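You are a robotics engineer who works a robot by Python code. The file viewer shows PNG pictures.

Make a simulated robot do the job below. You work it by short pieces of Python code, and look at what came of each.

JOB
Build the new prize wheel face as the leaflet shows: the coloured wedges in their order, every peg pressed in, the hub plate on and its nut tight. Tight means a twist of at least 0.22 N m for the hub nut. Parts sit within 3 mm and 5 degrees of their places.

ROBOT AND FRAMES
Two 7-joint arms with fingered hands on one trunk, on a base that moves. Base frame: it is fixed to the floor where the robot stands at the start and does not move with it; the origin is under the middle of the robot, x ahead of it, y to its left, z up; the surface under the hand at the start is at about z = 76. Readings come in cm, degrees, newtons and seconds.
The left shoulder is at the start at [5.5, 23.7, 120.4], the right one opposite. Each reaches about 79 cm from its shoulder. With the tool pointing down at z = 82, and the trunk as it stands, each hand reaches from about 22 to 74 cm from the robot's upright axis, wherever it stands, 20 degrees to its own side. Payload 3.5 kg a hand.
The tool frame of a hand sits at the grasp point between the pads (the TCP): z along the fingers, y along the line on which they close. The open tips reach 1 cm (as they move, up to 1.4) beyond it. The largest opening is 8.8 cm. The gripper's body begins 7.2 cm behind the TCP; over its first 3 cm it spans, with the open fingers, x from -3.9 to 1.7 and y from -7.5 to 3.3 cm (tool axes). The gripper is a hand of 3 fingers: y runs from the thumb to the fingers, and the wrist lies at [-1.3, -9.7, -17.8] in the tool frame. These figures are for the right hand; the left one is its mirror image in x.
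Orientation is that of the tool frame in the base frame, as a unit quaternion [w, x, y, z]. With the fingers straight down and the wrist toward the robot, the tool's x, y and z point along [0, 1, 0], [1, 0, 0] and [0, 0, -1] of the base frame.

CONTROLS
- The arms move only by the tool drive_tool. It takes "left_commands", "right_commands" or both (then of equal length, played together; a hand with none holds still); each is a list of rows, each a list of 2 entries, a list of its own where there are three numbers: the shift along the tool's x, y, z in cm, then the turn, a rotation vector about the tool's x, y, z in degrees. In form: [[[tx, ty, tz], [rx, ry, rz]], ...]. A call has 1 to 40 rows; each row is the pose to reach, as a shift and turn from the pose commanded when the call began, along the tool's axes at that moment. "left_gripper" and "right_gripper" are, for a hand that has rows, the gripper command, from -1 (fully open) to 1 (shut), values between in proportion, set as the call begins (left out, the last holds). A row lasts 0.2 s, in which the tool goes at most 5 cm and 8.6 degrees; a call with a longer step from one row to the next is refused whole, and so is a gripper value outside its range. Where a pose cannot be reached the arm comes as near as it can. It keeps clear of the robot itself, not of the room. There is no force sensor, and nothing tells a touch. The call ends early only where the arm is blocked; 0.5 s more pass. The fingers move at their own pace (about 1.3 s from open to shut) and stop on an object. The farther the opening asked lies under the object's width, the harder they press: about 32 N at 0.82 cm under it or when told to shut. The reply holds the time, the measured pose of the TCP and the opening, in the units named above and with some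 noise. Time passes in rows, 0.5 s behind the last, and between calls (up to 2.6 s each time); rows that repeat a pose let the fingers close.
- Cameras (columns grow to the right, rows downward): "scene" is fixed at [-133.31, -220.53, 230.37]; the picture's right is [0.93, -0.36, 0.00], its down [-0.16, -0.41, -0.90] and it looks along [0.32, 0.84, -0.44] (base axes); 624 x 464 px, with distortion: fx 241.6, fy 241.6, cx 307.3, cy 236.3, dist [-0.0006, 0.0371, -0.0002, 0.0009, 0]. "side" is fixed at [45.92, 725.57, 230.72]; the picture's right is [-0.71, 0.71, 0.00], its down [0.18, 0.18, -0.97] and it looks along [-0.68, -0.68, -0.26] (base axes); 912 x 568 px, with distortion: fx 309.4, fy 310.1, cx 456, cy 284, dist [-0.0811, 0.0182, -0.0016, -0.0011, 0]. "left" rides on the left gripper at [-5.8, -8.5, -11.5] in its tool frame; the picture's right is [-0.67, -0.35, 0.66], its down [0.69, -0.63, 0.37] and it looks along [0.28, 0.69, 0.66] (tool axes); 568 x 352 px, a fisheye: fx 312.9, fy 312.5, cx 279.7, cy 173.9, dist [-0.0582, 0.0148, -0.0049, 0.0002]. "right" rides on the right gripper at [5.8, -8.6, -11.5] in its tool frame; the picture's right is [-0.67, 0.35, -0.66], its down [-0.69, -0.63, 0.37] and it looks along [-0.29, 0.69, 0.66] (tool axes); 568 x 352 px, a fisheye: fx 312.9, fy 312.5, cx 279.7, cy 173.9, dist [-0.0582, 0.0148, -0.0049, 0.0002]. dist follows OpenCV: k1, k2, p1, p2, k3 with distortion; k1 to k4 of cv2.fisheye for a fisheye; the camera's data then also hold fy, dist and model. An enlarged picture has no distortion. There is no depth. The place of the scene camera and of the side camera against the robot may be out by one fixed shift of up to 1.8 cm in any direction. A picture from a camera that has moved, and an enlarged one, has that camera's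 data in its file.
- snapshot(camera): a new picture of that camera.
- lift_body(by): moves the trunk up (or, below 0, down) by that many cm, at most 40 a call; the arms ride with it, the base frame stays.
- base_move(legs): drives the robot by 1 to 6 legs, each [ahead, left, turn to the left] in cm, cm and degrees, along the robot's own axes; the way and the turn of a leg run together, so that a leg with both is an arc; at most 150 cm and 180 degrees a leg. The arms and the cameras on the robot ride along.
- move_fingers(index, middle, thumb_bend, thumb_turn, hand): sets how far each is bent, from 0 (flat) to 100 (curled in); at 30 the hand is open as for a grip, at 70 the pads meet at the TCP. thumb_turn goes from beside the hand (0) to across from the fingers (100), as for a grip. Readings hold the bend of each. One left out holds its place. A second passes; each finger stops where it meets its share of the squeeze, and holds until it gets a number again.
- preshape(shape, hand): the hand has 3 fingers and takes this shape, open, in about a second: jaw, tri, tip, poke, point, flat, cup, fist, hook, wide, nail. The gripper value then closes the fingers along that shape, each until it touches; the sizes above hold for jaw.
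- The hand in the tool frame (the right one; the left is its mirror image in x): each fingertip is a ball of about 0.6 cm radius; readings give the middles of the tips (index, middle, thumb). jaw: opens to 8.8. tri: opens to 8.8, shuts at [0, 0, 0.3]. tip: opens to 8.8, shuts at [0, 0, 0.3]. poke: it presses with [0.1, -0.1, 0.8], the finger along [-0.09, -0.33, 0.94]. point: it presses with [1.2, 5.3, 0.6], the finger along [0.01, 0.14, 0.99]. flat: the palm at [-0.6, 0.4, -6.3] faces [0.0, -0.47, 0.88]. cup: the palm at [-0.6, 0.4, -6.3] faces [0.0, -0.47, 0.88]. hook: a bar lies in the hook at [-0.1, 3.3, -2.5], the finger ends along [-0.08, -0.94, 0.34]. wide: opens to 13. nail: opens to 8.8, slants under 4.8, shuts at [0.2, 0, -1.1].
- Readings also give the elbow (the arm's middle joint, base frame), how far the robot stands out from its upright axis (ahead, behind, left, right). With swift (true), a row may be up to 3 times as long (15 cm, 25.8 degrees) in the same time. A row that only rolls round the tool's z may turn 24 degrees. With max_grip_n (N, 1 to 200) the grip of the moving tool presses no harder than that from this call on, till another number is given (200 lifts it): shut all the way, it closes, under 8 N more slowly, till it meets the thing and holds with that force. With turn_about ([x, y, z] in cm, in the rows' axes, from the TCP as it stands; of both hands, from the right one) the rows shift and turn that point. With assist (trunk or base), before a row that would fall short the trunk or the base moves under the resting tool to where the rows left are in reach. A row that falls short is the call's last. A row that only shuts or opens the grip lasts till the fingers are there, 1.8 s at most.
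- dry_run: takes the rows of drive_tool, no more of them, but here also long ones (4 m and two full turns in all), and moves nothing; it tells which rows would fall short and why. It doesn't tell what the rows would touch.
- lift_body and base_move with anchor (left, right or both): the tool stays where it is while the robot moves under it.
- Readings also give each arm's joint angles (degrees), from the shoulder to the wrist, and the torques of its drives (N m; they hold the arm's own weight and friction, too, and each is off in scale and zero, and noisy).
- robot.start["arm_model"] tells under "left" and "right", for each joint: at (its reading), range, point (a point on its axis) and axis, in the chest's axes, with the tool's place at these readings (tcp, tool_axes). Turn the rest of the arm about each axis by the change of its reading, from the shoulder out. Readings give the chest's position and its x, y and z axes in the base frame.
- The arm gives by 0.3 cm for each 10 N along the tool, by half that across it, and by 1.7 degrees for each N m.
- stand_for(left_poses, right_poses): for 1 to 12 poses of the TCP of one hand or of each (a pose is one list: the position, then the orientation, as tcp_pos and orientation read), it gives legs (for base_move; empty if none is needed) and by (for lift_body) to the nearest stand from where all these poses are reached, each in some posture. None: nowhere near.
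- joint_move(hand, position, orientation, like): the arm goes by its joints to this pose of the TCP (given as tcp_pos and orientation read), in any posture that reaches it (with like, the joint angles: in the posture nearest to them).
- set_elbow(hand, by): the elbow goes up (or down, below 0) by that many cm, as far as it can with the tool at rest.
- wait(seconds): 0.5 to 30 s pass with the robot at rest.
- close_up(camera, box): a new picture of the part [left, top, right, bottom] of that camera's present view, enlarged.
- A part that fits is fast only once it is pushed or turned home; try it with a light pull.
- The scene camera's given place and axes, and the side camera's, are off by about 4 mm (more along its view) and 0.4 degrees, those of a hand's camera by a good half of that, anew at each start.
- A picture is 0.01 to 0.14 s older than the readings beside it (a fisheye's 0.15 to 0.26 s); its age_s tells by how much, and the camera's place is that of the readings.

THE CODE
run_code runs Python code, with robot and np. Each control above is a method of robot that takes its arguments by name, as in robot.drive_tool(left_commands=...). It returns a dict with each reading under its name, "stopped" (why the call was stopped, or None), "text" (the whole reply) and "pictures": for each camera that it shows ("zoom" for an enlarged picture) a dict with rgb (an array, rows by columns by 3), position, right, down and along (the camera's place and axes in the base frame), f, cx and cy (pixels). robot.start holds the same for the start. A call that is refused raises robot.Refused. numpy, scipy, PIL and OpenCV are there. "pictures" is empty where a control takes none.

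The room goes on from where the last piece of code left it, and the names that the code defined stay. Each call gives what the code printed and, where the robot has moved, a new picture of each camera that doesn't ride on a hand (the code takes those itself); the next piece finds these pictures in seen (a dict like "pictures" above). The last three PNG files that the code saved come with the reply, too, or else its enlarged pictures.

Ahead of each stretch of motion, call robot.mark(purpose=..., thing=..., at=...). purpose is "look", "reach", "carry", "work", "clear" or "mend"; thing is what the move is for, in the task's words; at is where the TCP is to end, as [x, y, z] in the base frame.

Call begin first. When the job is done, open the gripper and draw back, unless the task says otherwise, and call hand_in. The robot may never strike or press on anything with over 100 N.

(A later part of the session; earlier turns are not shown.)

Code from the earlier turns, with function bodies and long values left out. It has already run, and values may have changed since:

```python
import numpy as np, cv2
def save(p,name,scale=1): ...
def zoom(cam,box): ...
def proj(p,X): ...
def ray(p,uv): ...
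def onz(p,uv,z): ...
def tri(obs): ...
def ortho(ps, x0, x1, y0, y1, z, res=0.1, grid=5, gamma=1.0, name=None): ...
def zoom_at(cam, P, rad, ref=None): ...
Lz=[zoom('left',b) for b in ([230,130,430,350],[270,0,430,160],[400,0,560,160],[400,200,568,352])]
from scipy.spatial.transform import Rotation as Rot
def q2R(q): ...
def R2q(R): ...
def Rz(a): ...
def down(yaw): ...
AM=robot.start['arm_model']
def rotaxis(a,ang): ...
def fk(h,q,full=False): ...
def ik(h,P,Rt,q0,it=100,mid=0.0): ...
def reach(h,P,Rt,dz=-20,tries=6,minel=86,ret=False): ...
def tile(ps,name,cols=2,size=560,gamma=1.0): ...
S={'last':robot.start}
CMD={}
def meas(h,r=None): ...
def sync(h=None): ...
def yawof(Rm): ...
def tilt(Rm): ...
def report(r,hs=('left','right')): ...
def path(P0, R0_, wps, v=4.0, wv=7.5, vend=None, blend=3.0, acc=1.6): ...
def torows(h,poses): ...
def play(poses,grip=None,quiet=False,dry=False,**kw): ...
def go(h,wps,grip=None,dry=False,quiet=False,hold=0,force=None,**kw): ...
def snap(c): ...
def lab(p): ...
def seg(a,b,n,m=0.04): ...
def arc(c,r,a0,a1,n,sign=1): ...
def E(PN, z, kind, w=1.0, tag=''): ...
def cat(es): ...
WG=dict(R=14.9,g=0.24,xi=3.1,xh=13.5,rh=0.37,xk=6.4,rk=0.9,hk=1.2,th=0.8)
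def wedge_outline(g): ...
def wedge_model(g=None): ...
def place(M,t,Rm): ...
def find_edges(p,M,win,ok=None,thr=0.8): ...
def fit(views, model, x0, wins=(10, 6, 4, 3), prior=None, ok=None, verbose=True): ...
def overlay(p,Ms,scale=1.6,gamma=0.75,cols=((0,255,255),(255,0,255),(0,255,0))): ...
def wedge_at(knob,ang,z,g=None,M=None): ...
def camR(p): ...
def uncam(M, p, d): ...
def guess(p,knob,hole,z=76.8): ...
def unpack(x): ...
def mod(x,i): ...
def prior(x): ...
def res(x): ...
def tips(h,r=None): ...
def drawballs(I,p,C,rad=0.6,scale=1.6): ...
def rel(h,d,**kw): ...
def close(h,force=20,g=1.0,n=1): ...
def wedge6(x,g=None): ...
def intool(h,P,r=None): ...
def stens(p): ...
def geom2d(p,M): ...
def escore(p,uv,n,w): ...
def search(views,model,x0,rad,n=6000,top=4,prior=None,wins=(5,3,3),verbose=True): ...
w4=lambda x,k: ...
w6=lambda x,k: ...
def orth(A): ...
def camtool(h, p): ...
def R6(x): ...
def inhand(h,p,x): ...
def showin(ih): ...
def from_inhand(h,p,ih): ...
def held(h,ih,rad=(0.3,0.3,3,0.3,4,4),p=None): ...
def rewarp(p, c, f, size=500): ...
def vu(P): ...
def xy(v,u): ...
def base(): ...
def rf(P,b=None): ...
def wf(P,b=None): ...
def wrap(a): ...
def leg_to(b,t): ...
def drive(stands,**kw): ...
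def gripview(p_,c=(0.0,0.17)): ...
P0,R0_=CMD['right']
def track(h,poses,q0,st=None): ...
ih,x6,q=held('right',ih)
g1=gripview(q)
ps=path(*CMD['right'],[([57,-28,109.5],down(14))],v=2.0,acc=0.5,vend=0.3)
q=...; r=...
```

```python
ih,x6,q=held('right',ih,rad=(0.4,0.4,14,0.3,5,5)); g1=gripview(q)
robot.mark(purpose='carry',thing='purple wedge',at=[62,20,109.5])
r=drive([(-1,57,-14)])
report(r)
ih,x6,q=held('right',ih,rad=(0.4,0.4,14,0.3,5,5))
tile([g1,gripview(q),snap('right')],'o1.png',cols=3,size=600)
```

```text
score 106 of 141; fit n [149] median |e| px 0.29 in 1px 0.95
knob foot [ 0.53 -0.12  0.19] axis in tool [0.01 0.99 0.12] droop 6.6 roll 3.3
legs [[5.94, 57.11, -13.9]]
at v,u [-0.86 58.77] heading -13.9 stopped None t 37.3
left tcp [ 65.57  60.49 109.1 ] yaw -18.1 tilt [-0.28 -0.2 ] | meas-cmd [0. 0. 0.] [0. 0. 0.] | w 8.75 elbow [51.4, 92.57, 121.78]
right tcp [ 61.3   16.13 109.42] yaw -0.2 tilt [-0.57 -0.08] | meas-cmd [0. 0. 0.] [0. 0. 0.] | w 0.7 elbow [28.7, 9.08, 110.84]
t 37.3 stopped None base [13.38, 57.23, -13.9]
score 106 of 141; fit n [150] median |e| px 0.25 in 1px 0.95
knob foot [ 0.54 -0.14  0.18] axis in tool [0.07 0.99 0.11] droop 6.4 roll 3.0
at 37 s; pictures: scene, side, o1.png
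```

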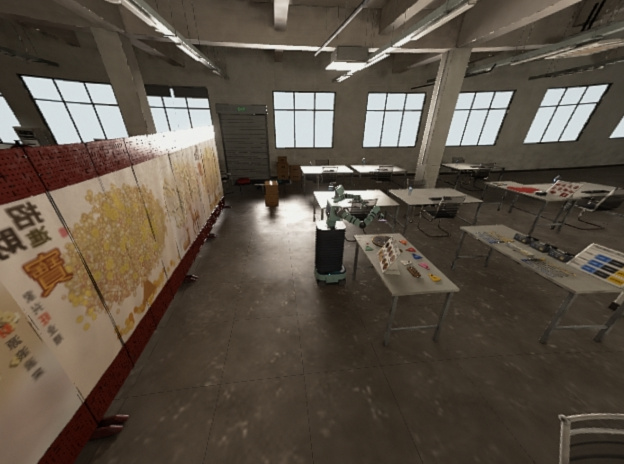

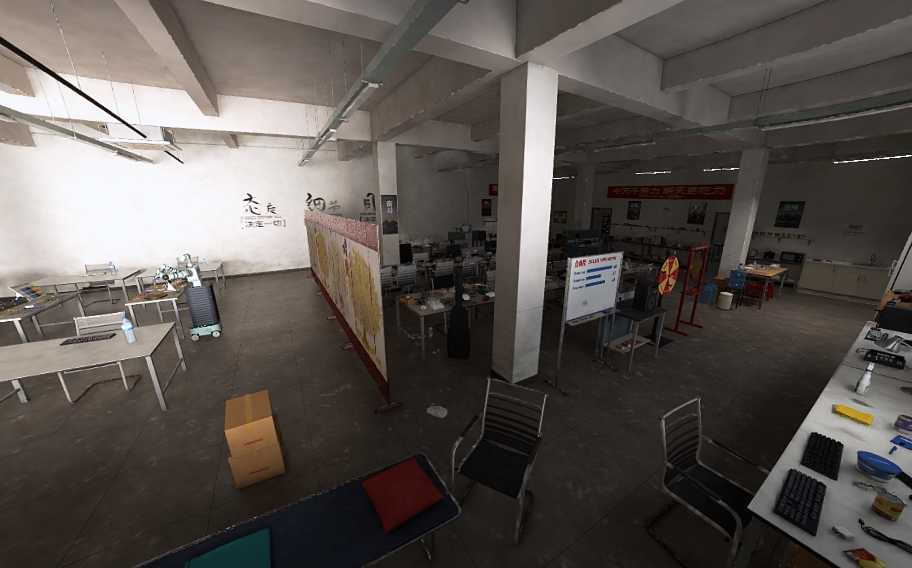

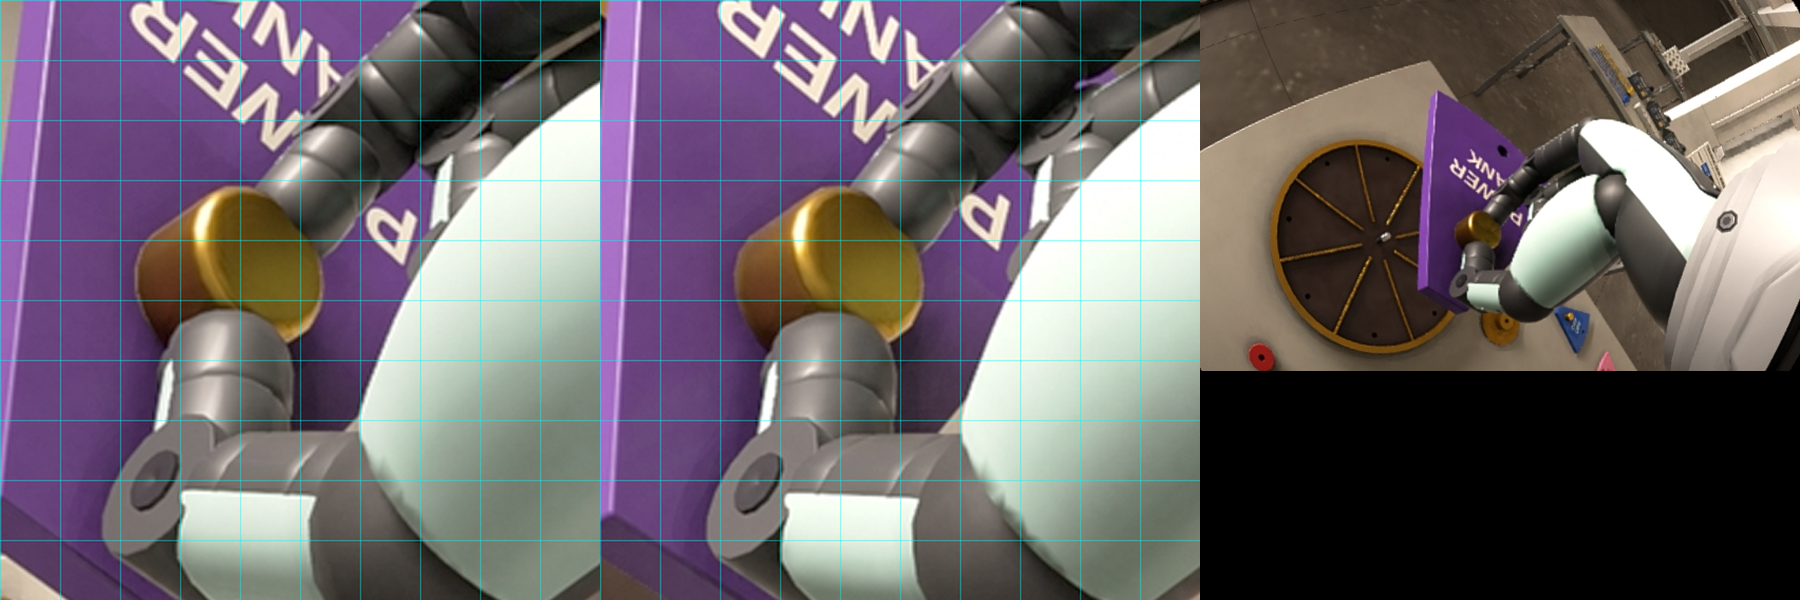

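```python
g1=gripview(q)
robot.mark(purpose='carry',thing='purple wedge',at=list(xy(46,30))+[109.4])
r=drive([(26,93,-59),(73,88,-104)])
report(r)
ih,x6,q=held('right',ih,rad=(0.4,0.4,14,0.3,5,5))
pl,pr=snap('left'),snap('right')
tile([gripview(q),pl,pr],'o1.png',cols=3,size=600)
ortho([pr,pl],25,115,-40,60,76,res=0.11,name='o2.png')
```

```text
legs [[12.06, 43.0, -45.1], [23.2, 42.6, -45.0]]
at v,u [73.92 87.9 ] heading -105.2 stopped None t 42.7
left tcp [ 95.31  15.09 109.33] yaw -108.8 tilt [-0.11  0.02] | meas-cmd [0. 0. 0.] [0. 0. 0.] | w 8.75 elbow [127.71, 28.82, 121.83]
right tcp [ 50.99  19.76 109.31] yaw -90.8 tilt [0.23 0.34] | meas-cmd [0. 0. 0.] [0. 0. 0.] | w 0.7 elbow [44.21, 52.36, 110.75]
t 42.7 stopped None base [92.99, 67.41, -105.2]
score 109 of 141; fit n [161] median |e| px 0.18 in 1px 0.96
knob foot [ 0.55 -0.17  0.09] axis in tool [0.07 0.99 0.11] droop 6.4 roll 3.4
at 43 s; pictures: scene, side, o1.png, o2.png
```

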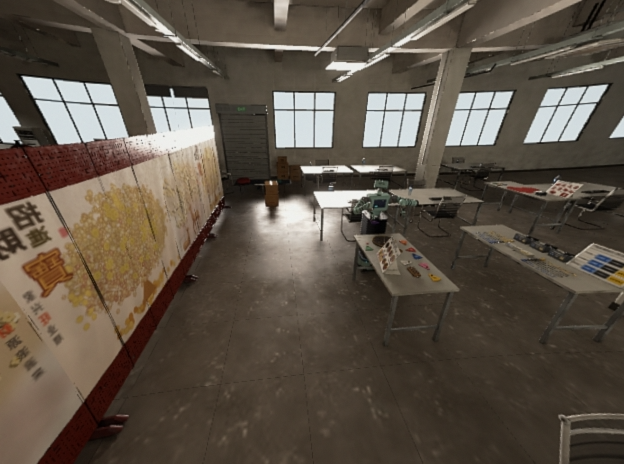

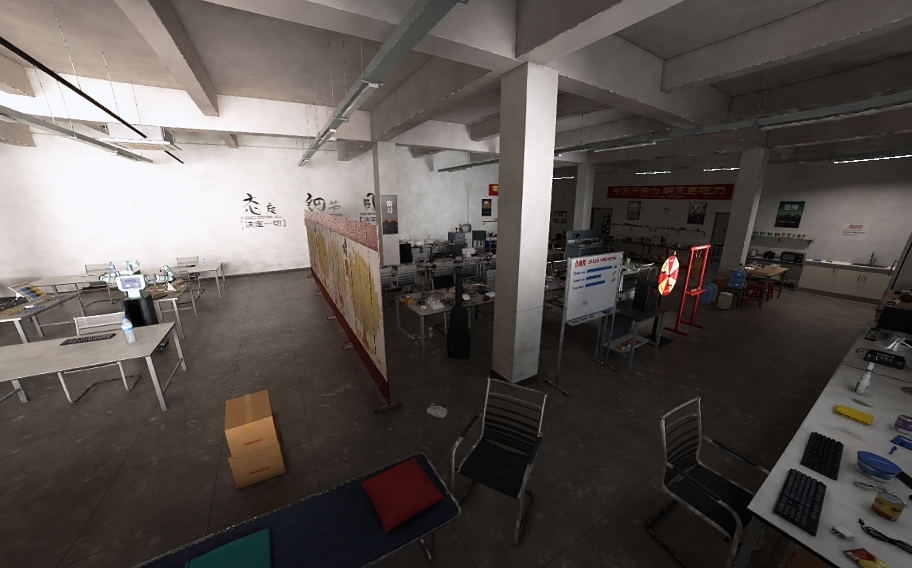

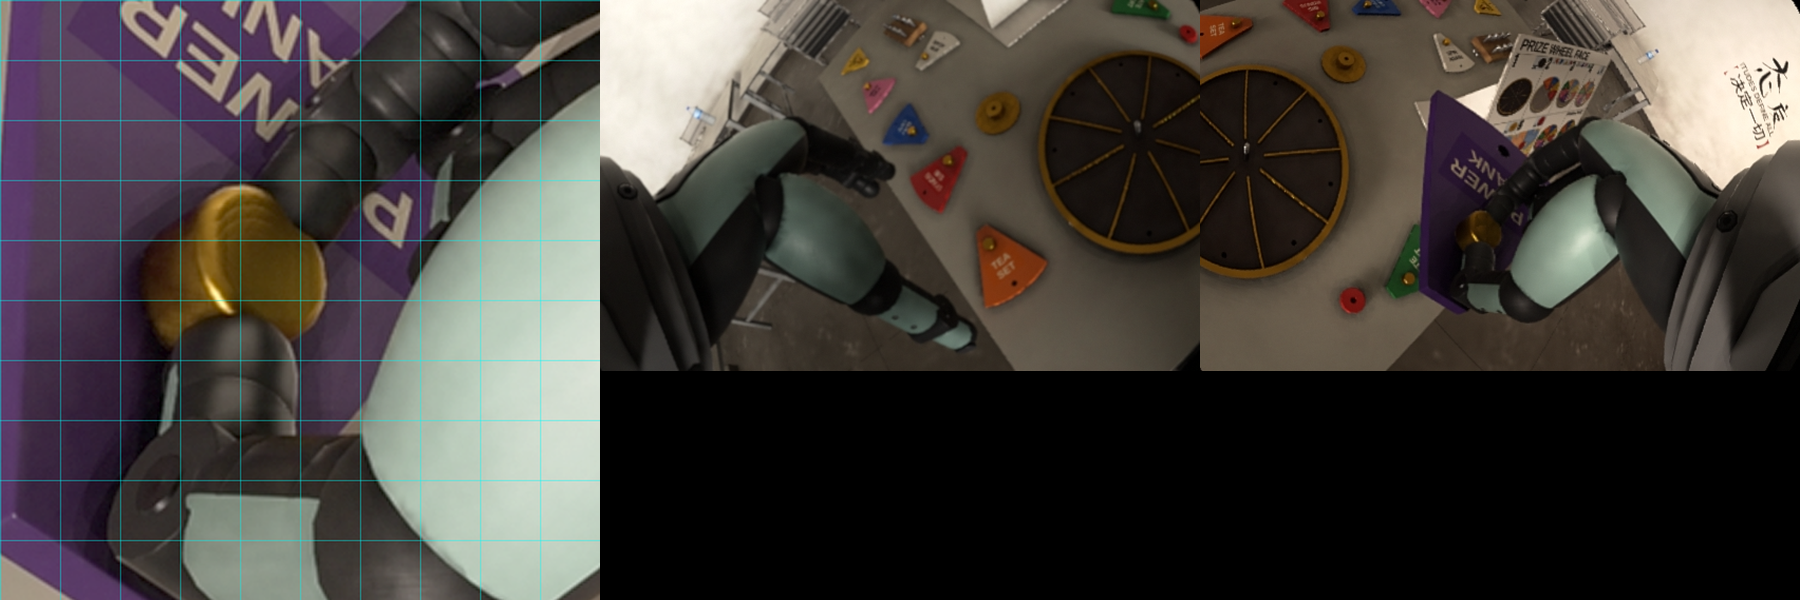

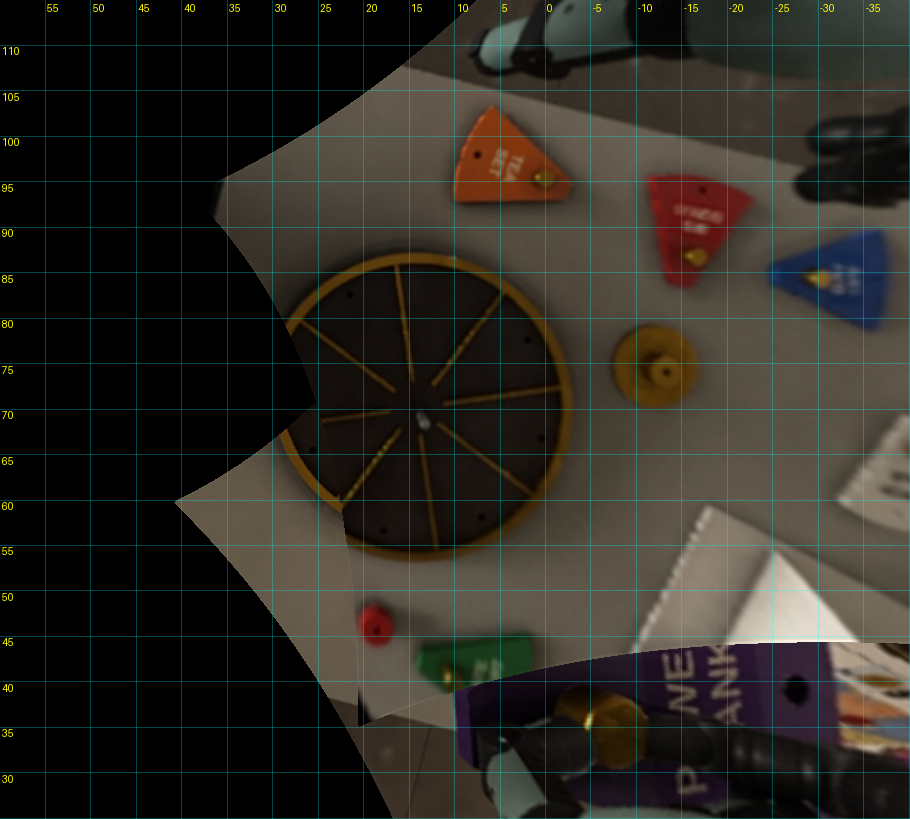

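```python
def tool_for(ih,knob,ang,z,pitch=0):
    Rd=Rz(ang)@Rot.from_euler('y',pitch,degrees=True).as_matrix(); Rt=Rd@ih[1].T; return np.array([knob[0],knob[1],z])-Rt@ih[0],Rt
def tocmd(h,p,pose):
    # a wished pose of the tool (as the camera tells it) -> command
    T,Rm=camtool(h,p); D=pose[1]@Rm.T; return CMD[h][0]+(pose[0]-T),D@CMD[h][1]
for (v,u,ang) in((41,46,-95),(41,46,-80),(41,46,-70),(41,48,-60)):
    T,Rt=tocmd('right',q,tool_for(ih,xy(v,u),ang,76.75)); print(v,u,ang,rf(T),end=' ')
    go('right',[(T+[0,0,12],Rt),(T,Rt)],dry=True,v=3)
    print(track('right',path(*CMD['right'],[(T+[0,0,12],Rt),(T,Rt)],v=4),S['last']['right_joint angles'])[-1])
```

```text
41 46 -95 [ 42.62 -32.67  76.6 ] 14 rows: right hand would fall short: row 9, 10 (row 9: joint 5, 7 at its end (1 is at the shoulder); short by 1.9 cm and 1.0 degrees; another posture of the arm reaches the last pose; with assist the robot looks for a place from which the rows are in reach)
right fingertips at the last pose, as now bent (base frame): [[50.5, 34.0, 77.8], [49.4, 35.6, 81.6], [50.6, 36.3, 77.8]]
(array([  -3.,   32.,   -1.,  106., -162.,   60.,  167.]), 0.33, array([54., 75., 93.]))
41 46 -80 [ 42.75 -32.59  76.6 ] 14 rows: every row is in reach
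right fingertips at the last pose, as now bent (base frame): [[50.7, 33.9, 77.8], [49.3, 35.2, 81.6], [50.2, 36.2, 77.8]]
(array([  -1.,   28.,    5.,  102., -150.,   68.,  138.]), 0.0, array([55., 73., 92.]))
41 46 -70 [ 42.82 -32.53  76.6 ] 14 rows: every row is in reach
right fingertips at the last pose, as now bent (base frame): [[50.8, 33.9, 77.8], [49.2, 34.9, 81.6], [50.0, 36.1, 77.8]]
(array([   2.,   31.,    5.,   98., -142.,   71.,  125.]), 0.0, array([54., 72., 93.]))
41 48 -60 [ 40.88 -32.49  76.6 ] 14 rows: every row is in reach
right fingertips at the last pose, as now bent (base frame): [[51.5, 35.8, 77.8], [49.7, 36.5, 81.6], [50.3, 37.8, 77.8]]
(array([   1.,   33.,    5.,   97., -135.,   76.,  113.]), 0.0, array([53., 73., 94.]))
at 43 s; pictures: scene, side
```

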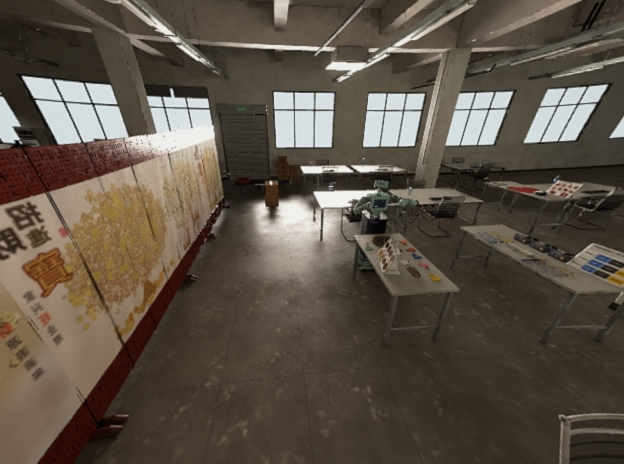

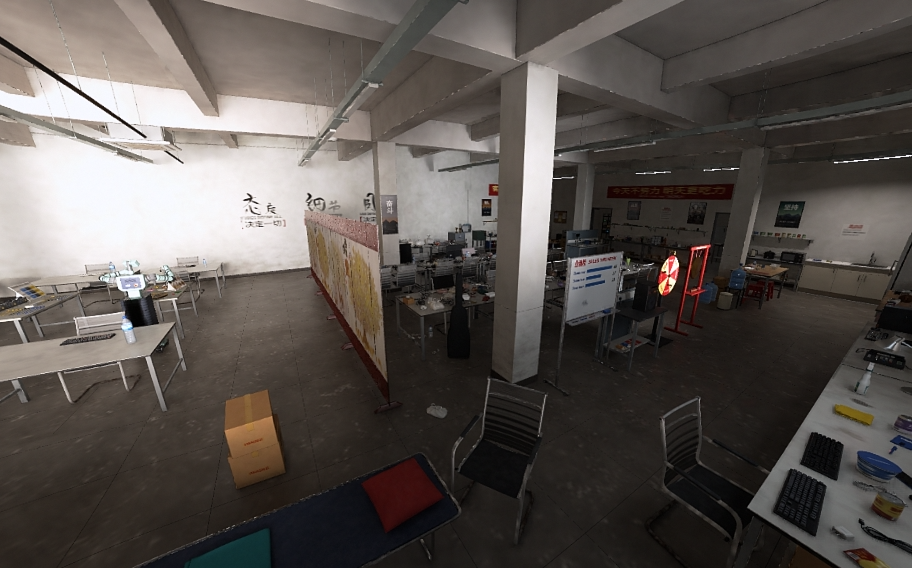

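```python
WL1=zoom('left',[400,30,568,250]); WR1=zoom('right',[0,50,150,280]); WL0=Lz[0]
OL1=zoom_at('left',[96.5,4.5,77],8,pl)
tile([WL1,WR1],'o2.png',size=800,gamma=0.6)
T,Rt=tocmd('right',q,tool_for(ih,xy(41,46),-83,76.7))
robot.mark(purpose='mend',thing='purple wedge',at=T.tolist())
ps=path(*CMD['right'],[(T+[0,0,10],Rt),(T+[0,0,1.0],Rt)],v=3,acc=0.9,vend=0.5); ps+=[ps[-1]]*1
r=play({'right':ps},dry=True)
if 'every row' in r['text']:
    r=play({'right':ps}); print(r['right_joint angles'])
    ih,x6,q=held('right',ih,rad=(0.4,0.4,10,0.3,5,5)); print(x6)
    tile([gripview(q),overlay(q,wedge6(x6))],'o1.png',cols=2,size=600)
```

```text
16 rows: every row is in reach
right fingertips at the last pose, as now bent (base frame): [[50.6, 33.9, 78.8], [49.3, 35.3, 82.6], [50.3, 36.2, 78.7]]
right tcp [50.38 34.69 77.65] yaw -87.3 tilt [ 4.26 -5.74] | meas-cmd [ 0.06 -0.04  0.1 ] [ 0.11  0.14 -0.02] | w 0.7 elbow [54.75, 74.3, 92.61]
t 46.1 stopped None base [92.98, 67.42, -105.2]
[-1.6, 28.3, 4.3, 104.8, -154.1, 67.8, 144.4]
score 102 of 141; fit n [147] median |e| px 0.28 in 1px 0.93
knob foot [ 0.53 -0.12  0.19] axis in tool [0.1  0.99 0.1 ] droop 5.5 roll 8.1
[ 50.93  34.68 -81.36  77.68  -1.66   4.62]
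at 46 s; pictures: scene, side, o2.png, o1.png
```

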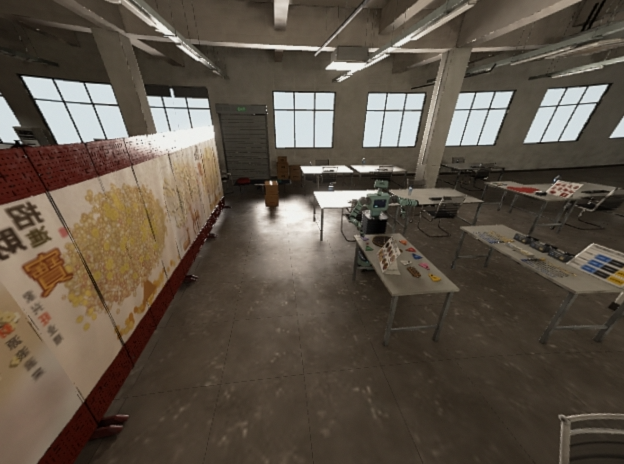

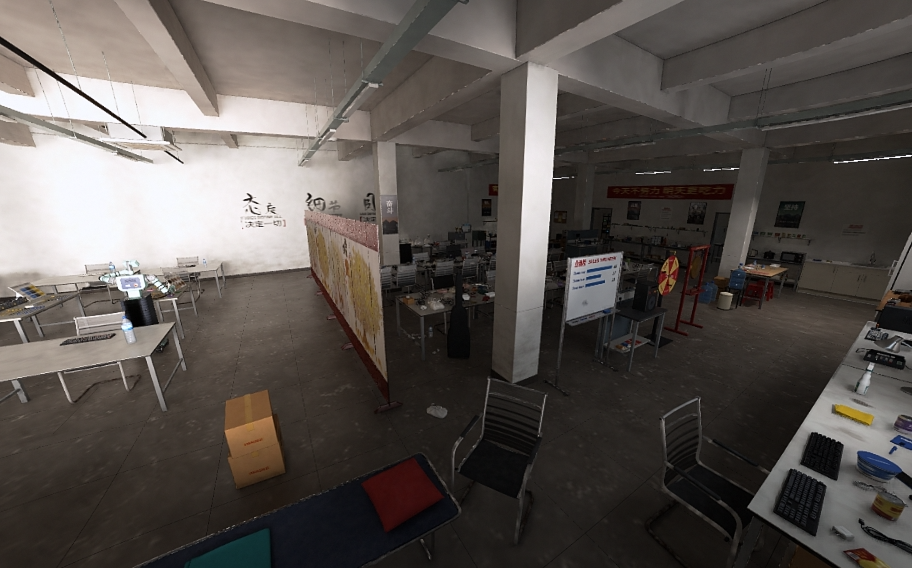

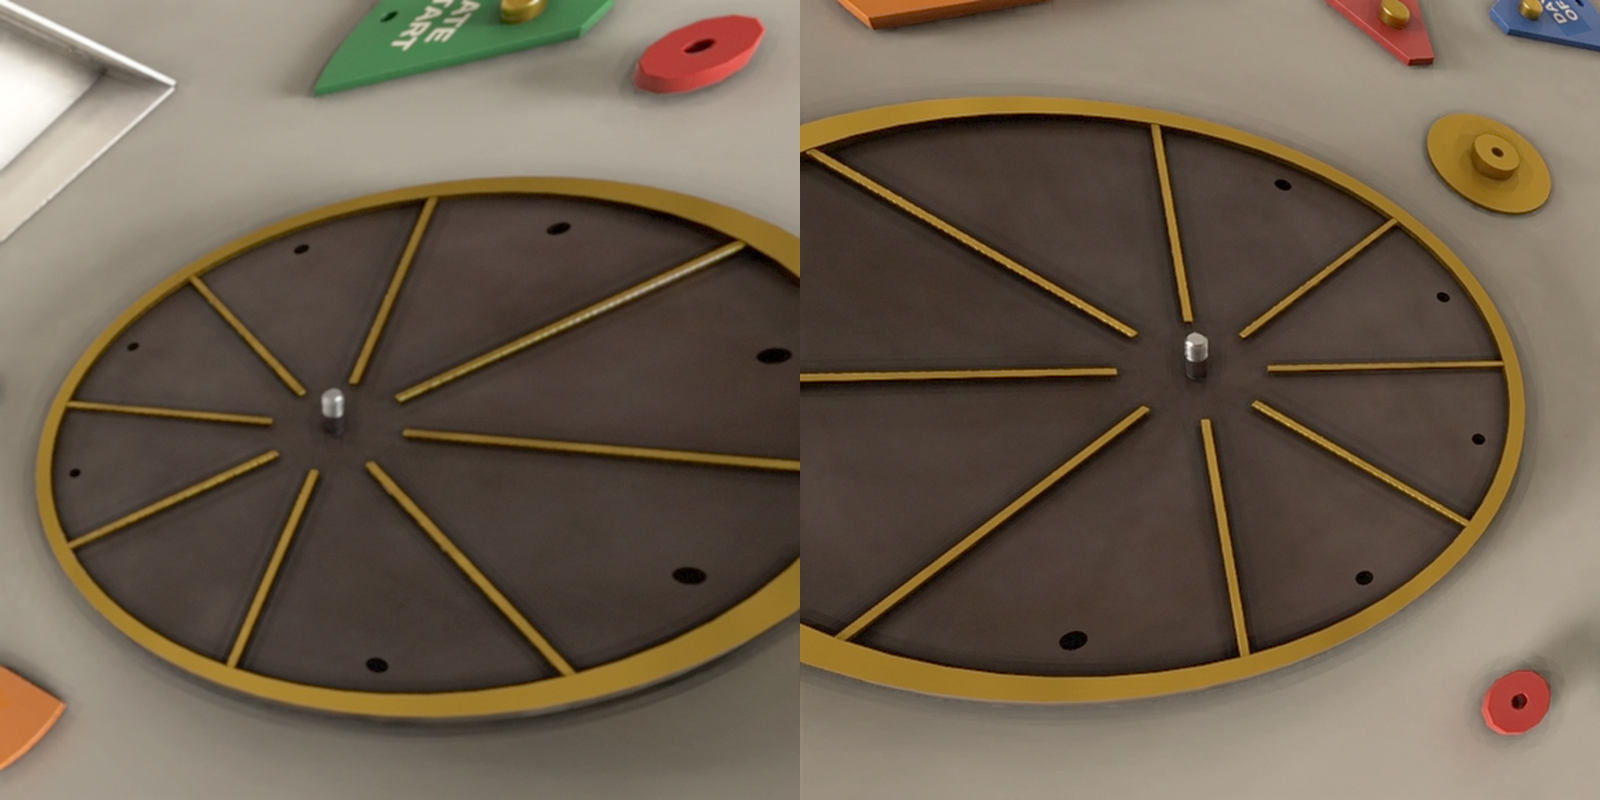

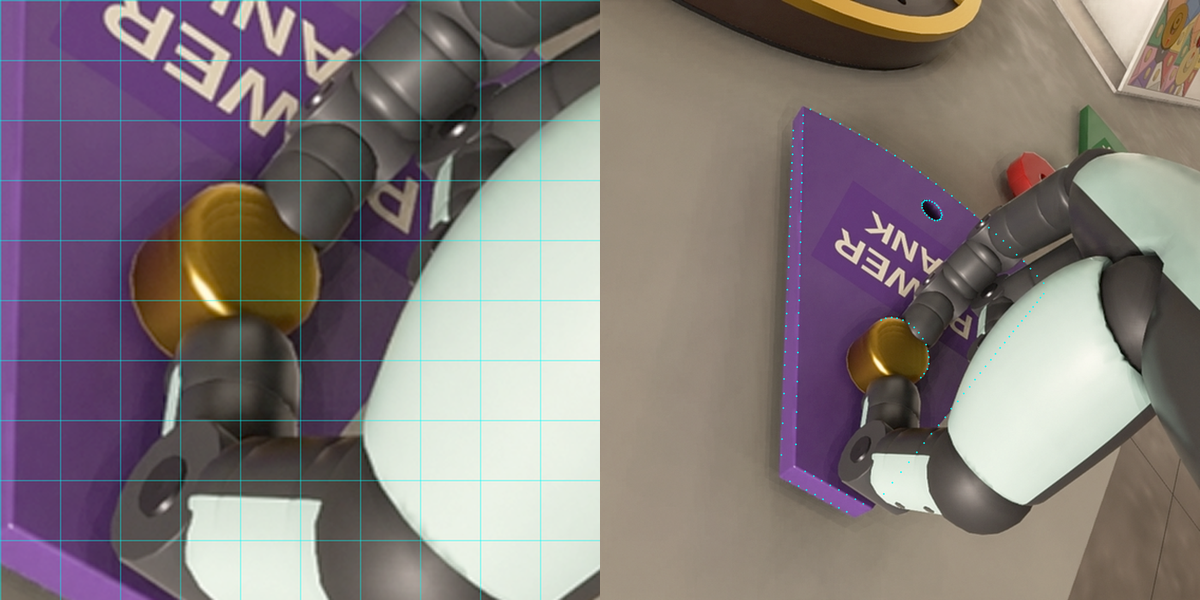

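```python
r=rel('right',[0,0,-1.05],v=0.5,hold=1)
ih,x6,q=held('right',ih,rad=(0.4,0.4,5,0.3,6,6)); print(x6); qa=q; xa=x6
robot.mark(purpose='clear',thing='purple wedge',at=(CMD['right'][0]+[0,0,12]).tolist())
r=play({'right':[CMD['right']]},{'right':0.25}); print(r['right_fingertips'])
r=go('right',[(CMD['right'][0]+[0,0,5],None),(CMD['right'][0]+[0,0,14],down(-85))],hold=1)
p=snap('right'); q=zoom_at('right',[51,32,77],8,p)
xpur=search([q],w4,x6[:4],[0.6,0.6,6,0.3]); print(xpur)
tile([overlay(qa,wedge6(xa)),overlay(q,w4(xpur,0)),p],'o1.png',cols=3,size=600)
```

```text
right tcp [50.35 34.64 76.68] yaw -87.3 tilt [ 4.26 -5.74] | meas-cmd [ 0.03 -0.09  0.18] [ 0.11  0.14 -0.02] | w 0.71 elbow [55.21, 73.47, 92.56]
t 47.1 stopped None base [92.98, 67.42, -105.2]
score 109 of 141; fit n [156] median |e| px 0.31 in 1px 0.90
knob foot [ 0.59 -0.12  0.16] axis in tool [0.11 0.99 0.1 ] droop 5.9 roll 3.4
[ 50.97  34.69 -80.45  76.64  -0.56   0.1 ]
right tcp [50.42 34.61 76.54] yaw -87.3 tilt [ 4.26 -5.74] | meas-cmd [ 0.1  -0.12  0.04] [ 0.11  0.14 -0.02] | w 3.34 elbow [55.21, 73.47, 92.56]
t 48.6 stopped None base [92.98, 67.42, -105.2]
[[0.1, 2.29, -0.99], [-0.68, -0.31, -4.08], [0.11, -2.33, -1.17]]
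right tcp [50.24 34.53 90.77] yaw -85.1 tilt [-0.13  0.34] | meas-cmd [-0.08 -0.2   0.27] [ 0.34  0.13 -0.07] | w 3.3 elbow [46.81, 70.98, 98.32]
t 50.2 stopped None base [92.98, 67.42, -105.2]
score 139 of 141; fit n [146] median |e| px 0.46 in 1px 0.89
[ 51.25  35.02 -80.82  77.13]
at 50 s; pictures: scene, side, o1.png
```

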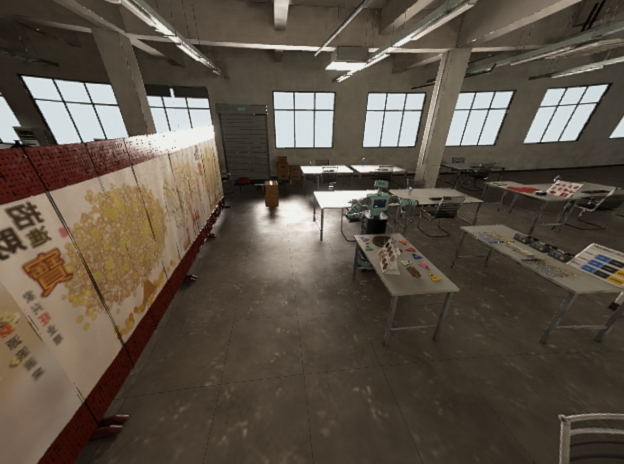

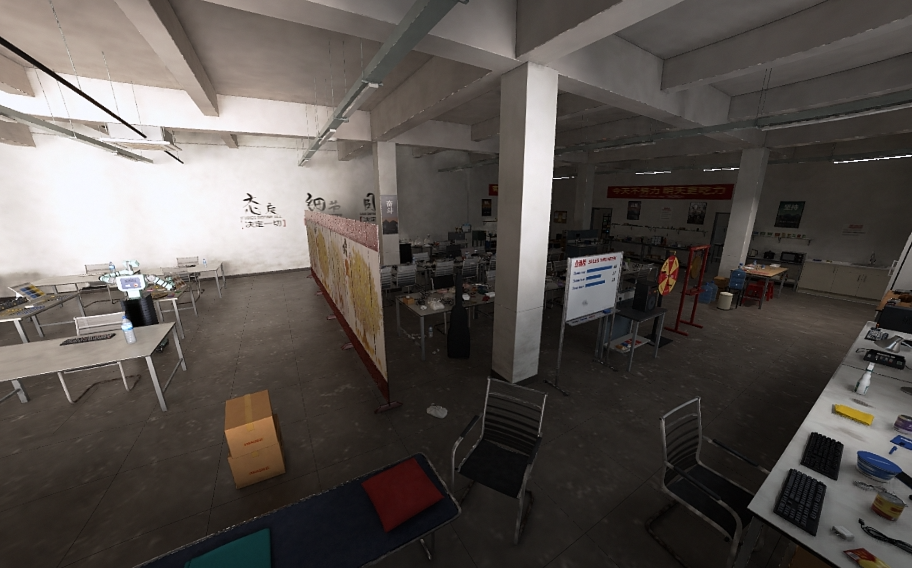

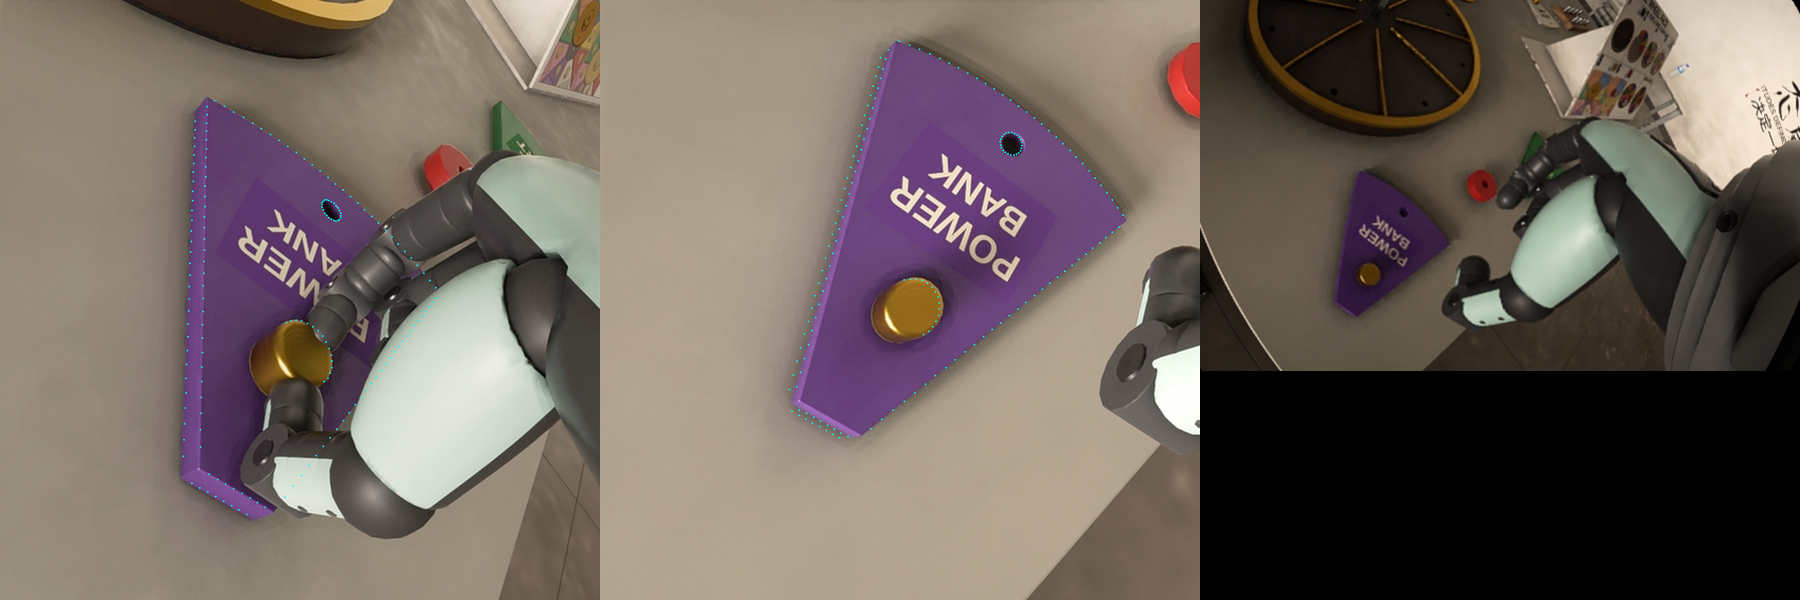

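```python
def wedge_model(g=None):
    g=g or WG; A,B,a,b=wedge_outline(g); an=np.degrees(np.arctan2(A[1],A[0]))
    out=[seg(b,B,30),arc((0,0),g['R'],-an+1,an-1,30),seg(A,a,30),seg(a,b,8,0.12)]
    es=[E(o,0,'top',1,'out') for o in out]+[E(o,-g['th'],'foot',0.8,'foot') for o in out]
    es+=[E(arc((g['xh'],0),g['rh'],0,360,24,-1),0,'top',1,'hole'),E(arc((g['xk'],0),g['rk'],0,360,36),g['hk'],'sil',0.8,'knob'),E(arc((g['xk'],0),0.9,0,360,36),0.02,'foot',0.5,'kfoot')]
    return cat(es)
xpur=search([q],w4,[51,34.7,-80.6,76.7],[0.5,0.5,3,0.4]); print(xpur); qpur=q
WH=dict(ri=15.1,ro=16.1,hr=0.6,wb=0.13,hb=0.4,r0=2.9,xh=13.5,rh=0.33)
def wheel_model(g=None,bays=range(8),ribs=range(8)):
    # z=0 is the bays' floor; bay k lies at -45*k degrees (0 = blue)
    g=g or WH; es=[E(arc((0,0),g['ri'],2.8,362.8,128,-1),g['hr'],'top',1,'rimi'),E(arc((0,0),g['ro'],2.8,362.8,128),g['hr'],'top',1,'rimo')]
    for k in ribs:
        Rm=Rz(-45*k+22.5)[:2,:2]
        for a,b in(((g['r0'],-g['wb']),(g['ri'],-g['wb'])),((g['ri'],g['wb']),(g['r0'],g['wb']))):
            es.append(E(seg(Rm@a,Rm@b,14),g['hb'],'top',1,'rib%d'%k))
        es.append(E(seg(Rm@(g['r0'],g['wb']),Rm@(g['r0'],-g['wb']),2,0.35),g['hb'],'sil',1,'rib%d'%k))
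    for k in bays:
        if k: es.append(E(arc(Rz(-45*k)[:2,:2]@(g['xh'],0),g['rh'],0,360,12,-1),0,'top',1,'hole%d'%k))
    return cat(es)
def wheel_at(x,g=None,**kw): return place(wheel_model(g,**kw),np.array([x[0],x[1],x[3]]),Rz(x[2]))
WR2=zoom_at('right',[68,18,78],15,snap('right'))
wv=[WL0,WL1,WR1,WR2]
# holes by hand for a start
print(tri([(WL1,np.array((558,229))*568/800),(WR1,np.array((1364-800,578))*568/800)]),tri([(WL1,np.array((301,249))*568/800),(WR1,np.array((1478-800,439))*568/800)]),tri([(WL1,np.array((333,397))*568/800),(WR1,np.array((1197-800,340))*568/800)]))
for v in wv: print(v['f'],v['position'])
```

```text
score 174 of 176; fit n [196] median |e| px 0.17 in 1px 0.93
[ 51.14  34.79 -80.83  76.81]
(array([58.79, 18.04, 78.57]), [0.31, 0.31]) (array([60.19,  7.94, 78.62]), [0.27, 0.27]) (array([71.67, 14.66, 82.08]), [0.37, 0.37])
642.7 [ 46.14  -3.29 120.84]
433.6 [ 92.74  25.12 120.65]
460.3 [ 56.96  28.02 121.07]
436.4 [ 55.49  43.48 102.45]
at 50 s; pictures: 193_zoom.png
```

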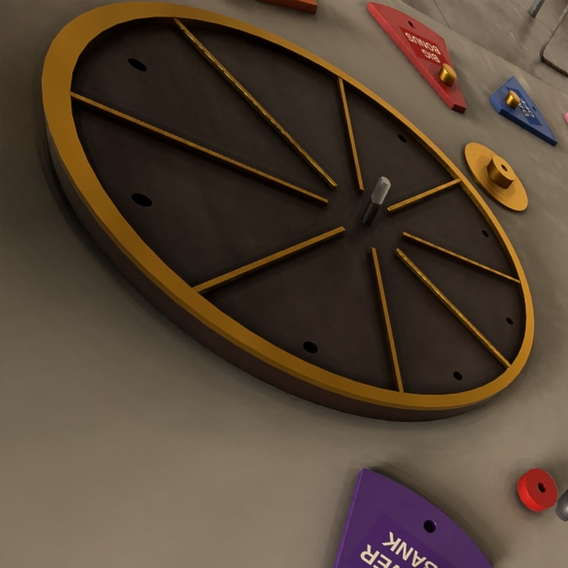

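```python
wh4=lambda x,k:wheel_at(x)
xs=[]
for v in wv:
    x=search([v],wh4,[71.8,15,-14.5,78.2],[1.0,1.0,2,0.6],n=10000); xs.append(x); print(x)
hk_=['ri','ro','hr','wb','hb','r0','rh']
def wheel6(x,g=None,**kw): return place(wheel_model(g,**kw),np.array([x[0],x[1],x[3]]),R6(x))
def mod(x,i):
    g=dict(WH); g.update(zip(hk_,x[:7])); return wheel6(x[7+6*i:13+6*i],g)
x0=np.r_[[WH[k] for k in hk_],np.concatenate([np.r_[x,0,0] for x in xs])]
x=fit(wv,mod,x0,wins=(5,3,2.5,2),prior=lambda x:np.r_[x[7:].reshape(-1,6)[:,4:].ravel()/0.3]); print(dict(zip(hk_,x[:7].round(3).tolist()))); print(x[7:].reshape(-1,6))
tile([overlay(v,mod(x,i),gamma=0.6) for i,v in enumerate(wv)],'o1.png',size=800)
```

```text
score 422 of 572; fit n [477] median |e| px 0.29 in 1px 0.78
[ 71.8   14.53 -14.11  77.91]
score 477 of 572; fit n [525] median |e| px 0.38 in 1px 0.83
[ 71.43  14.85 -14.38  77.85]
score 443 of 570; fit n [472] median |e| px 0.32 in 1px 0.96
[ 71.97  14.07 -14.59  77.71]
score 524 of 572; fit n [563] median |e| px 0.37 in 1px 0.88
[ 72.13  14.08 -14.64  77.96]
fit n [467, 529, 472, 563] median |e| px 0.12 in 1px 1.00
{'ri': 15.021, 'ro': 15.999, 'hr': 0.48, 'wb': 0.173, 'hb': 0.378, 'r0': 2.777, 'rh': 0.383}
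[[ 71.65  14.44 -14.31  78.28  -0.03  -0.01]
 [ 71.56  14.91 -14.41  78.19  -0.16  -0.19]
 [ 71.89  14.15 -14.61  77.97  -0.28  -0.17]
 [ 72.04  14.23 -14.52  78.16   0.01  -0.15]]
at 50 s; pictures: o1.png
```

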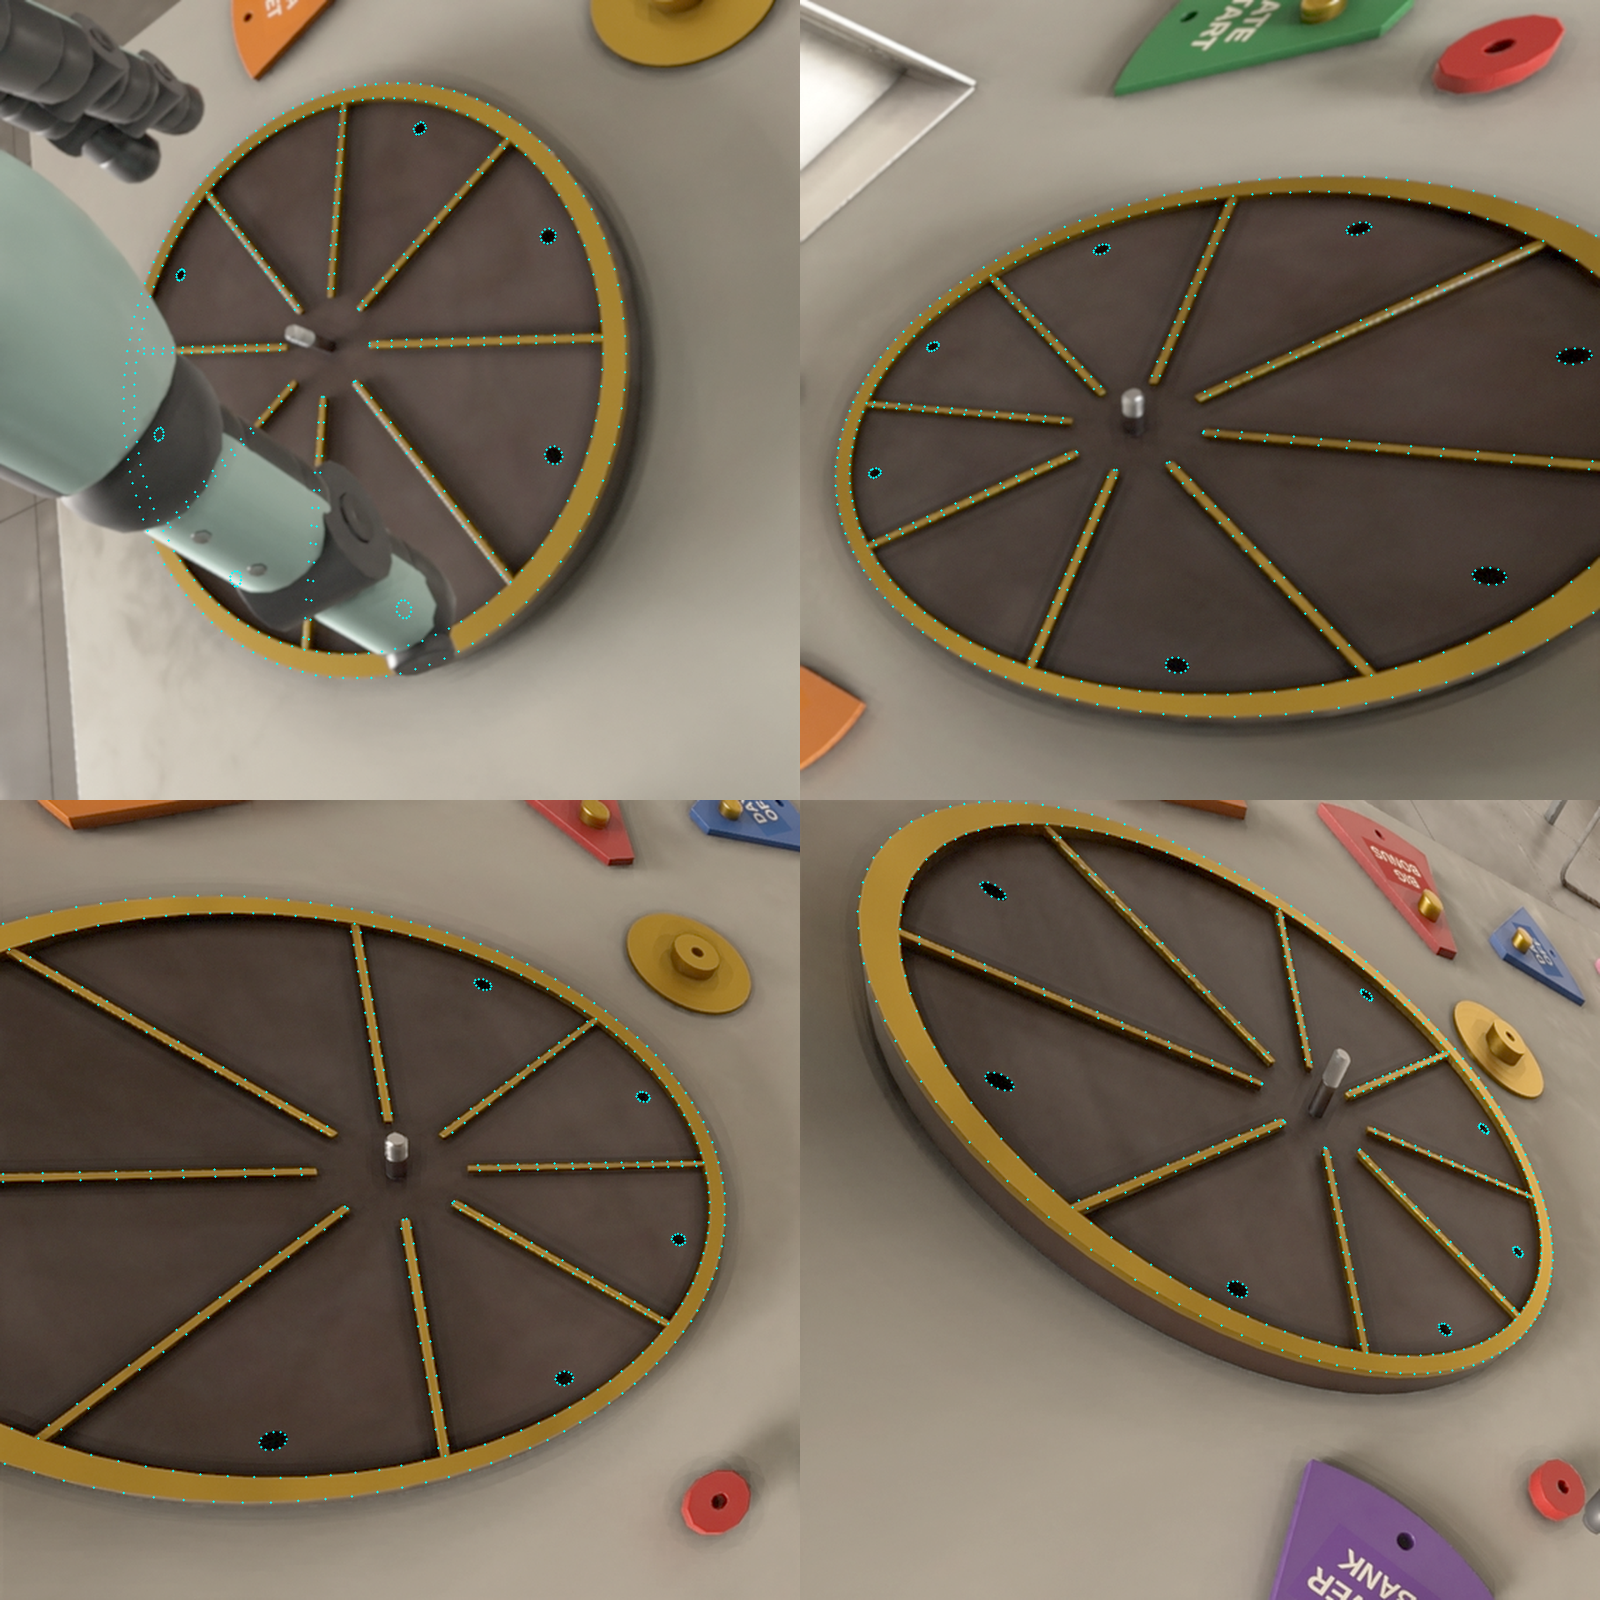

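```python
WH.update(ri=15.02,ro=16.0,hr=0.49,wb=0.165,hb=0.39,r0=2.78,rh=0.38)
WX=np.array([71.8,14.4,-14.45,78.15])
BAY=dict(blue=0,yellow=1,red=2,white=3,purple=4,pink=5,green=6,orange=7)
def bayang(c): return wrap(WX[2]-45*BAY[c])
def bayknob(c,r=6.4): a=np.radians(bayang(c)); return WX[:2]+r*np.array([np.cos(a),np.sin(a)])
xo=search([OL1],w4,[95.4,1.8,70,76.8],[1.2,1.2,6,0.4],n=10000); print(xo)
tp=[56,26,96]; Rt=down(-75)
st=S['last']; C=np.array(st['chest position'])+[0.3,-0.25,-0.4]; Rc=np.array(st['chest axes']).T
qq,e=ik('right',Rc.T@(tp-C),Rc.T@Rt,AM['right']['at']); print(qq,e,Rc@fk('right',qq,True)[2][3]+C,rf(tp))
yw=xo[2]-180
wps=[([xo[0],xo[1],84],down(yw)),([xo[0],xo[1],76.3],down(yw))]
go('left',wps,dry=True)
k=bayknob('orange'); wps+=[([xo[0],xo[1],82],down(yw)),([k[0],k[1],82],down(bayang('orange')-180)),([k[0],k[1],78.5],None)]
go('left',wps,dry=True)
for o in track('left',path(*CMD['left'],wps,v=5),st['left_joint angles'])[::3]: print(o)
overlay(OL1,w4(xo,0),1).save('o1.png')
```

```text
score 165 of 169; fit n [188] median |e| px 0.19 in 1px 0.85
[95.31  1.41 68.63 77.03]
[ 58.21  78.75 -60.35 113.04  84.31 -53.26  38.64] 0.006095357933817909 [ 39.57  60.32 118.78] [ 49.67 -24.83  96.  ]
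11 rows: every row is in reach
left fingertips at the last pose, as now bent (base frame): [[93.3, -3.0, 75.9], [94.6, -3.6, 75.8], [97.4, 6.0, 76.0]]
20 rows: every row is in reach
left fingertips at the last pose, as now bent (base frame): [[73.1, 15.5, 78.2], [73.7, 14.3, 78.1], [81.8, 20.2, 78.3]]
(array([  76.,   61.,  -54.,  116.,   92., -102.,   97.]), 0.0, array([127.,  28., 120.]))
(array([ 63.,  53., -55., 101.,  72., -85.,  80.]), 0.0, array([126.,  28., 113.]))
(array([ 58.,  40., -58.,  71.,  58., -60.,  59.]), 0.01, array([121.,  29., 107.]))
(array([ 57.,  38., -59.,  70.,  56., -58.,  57.]), 0.0, array([120.,  29., 106.]))
(array([ 58.,  32., -64.,  80.,  58., -58.,  49.]), 0.0, array([117.,  29., 105.]))
(array([ 59.,  24., -68.,  77.,  59., -54.,  39.]), 0.0, array([113.,  30., 104.]))
at 50 s; pictures: scene, side, o1.png
```

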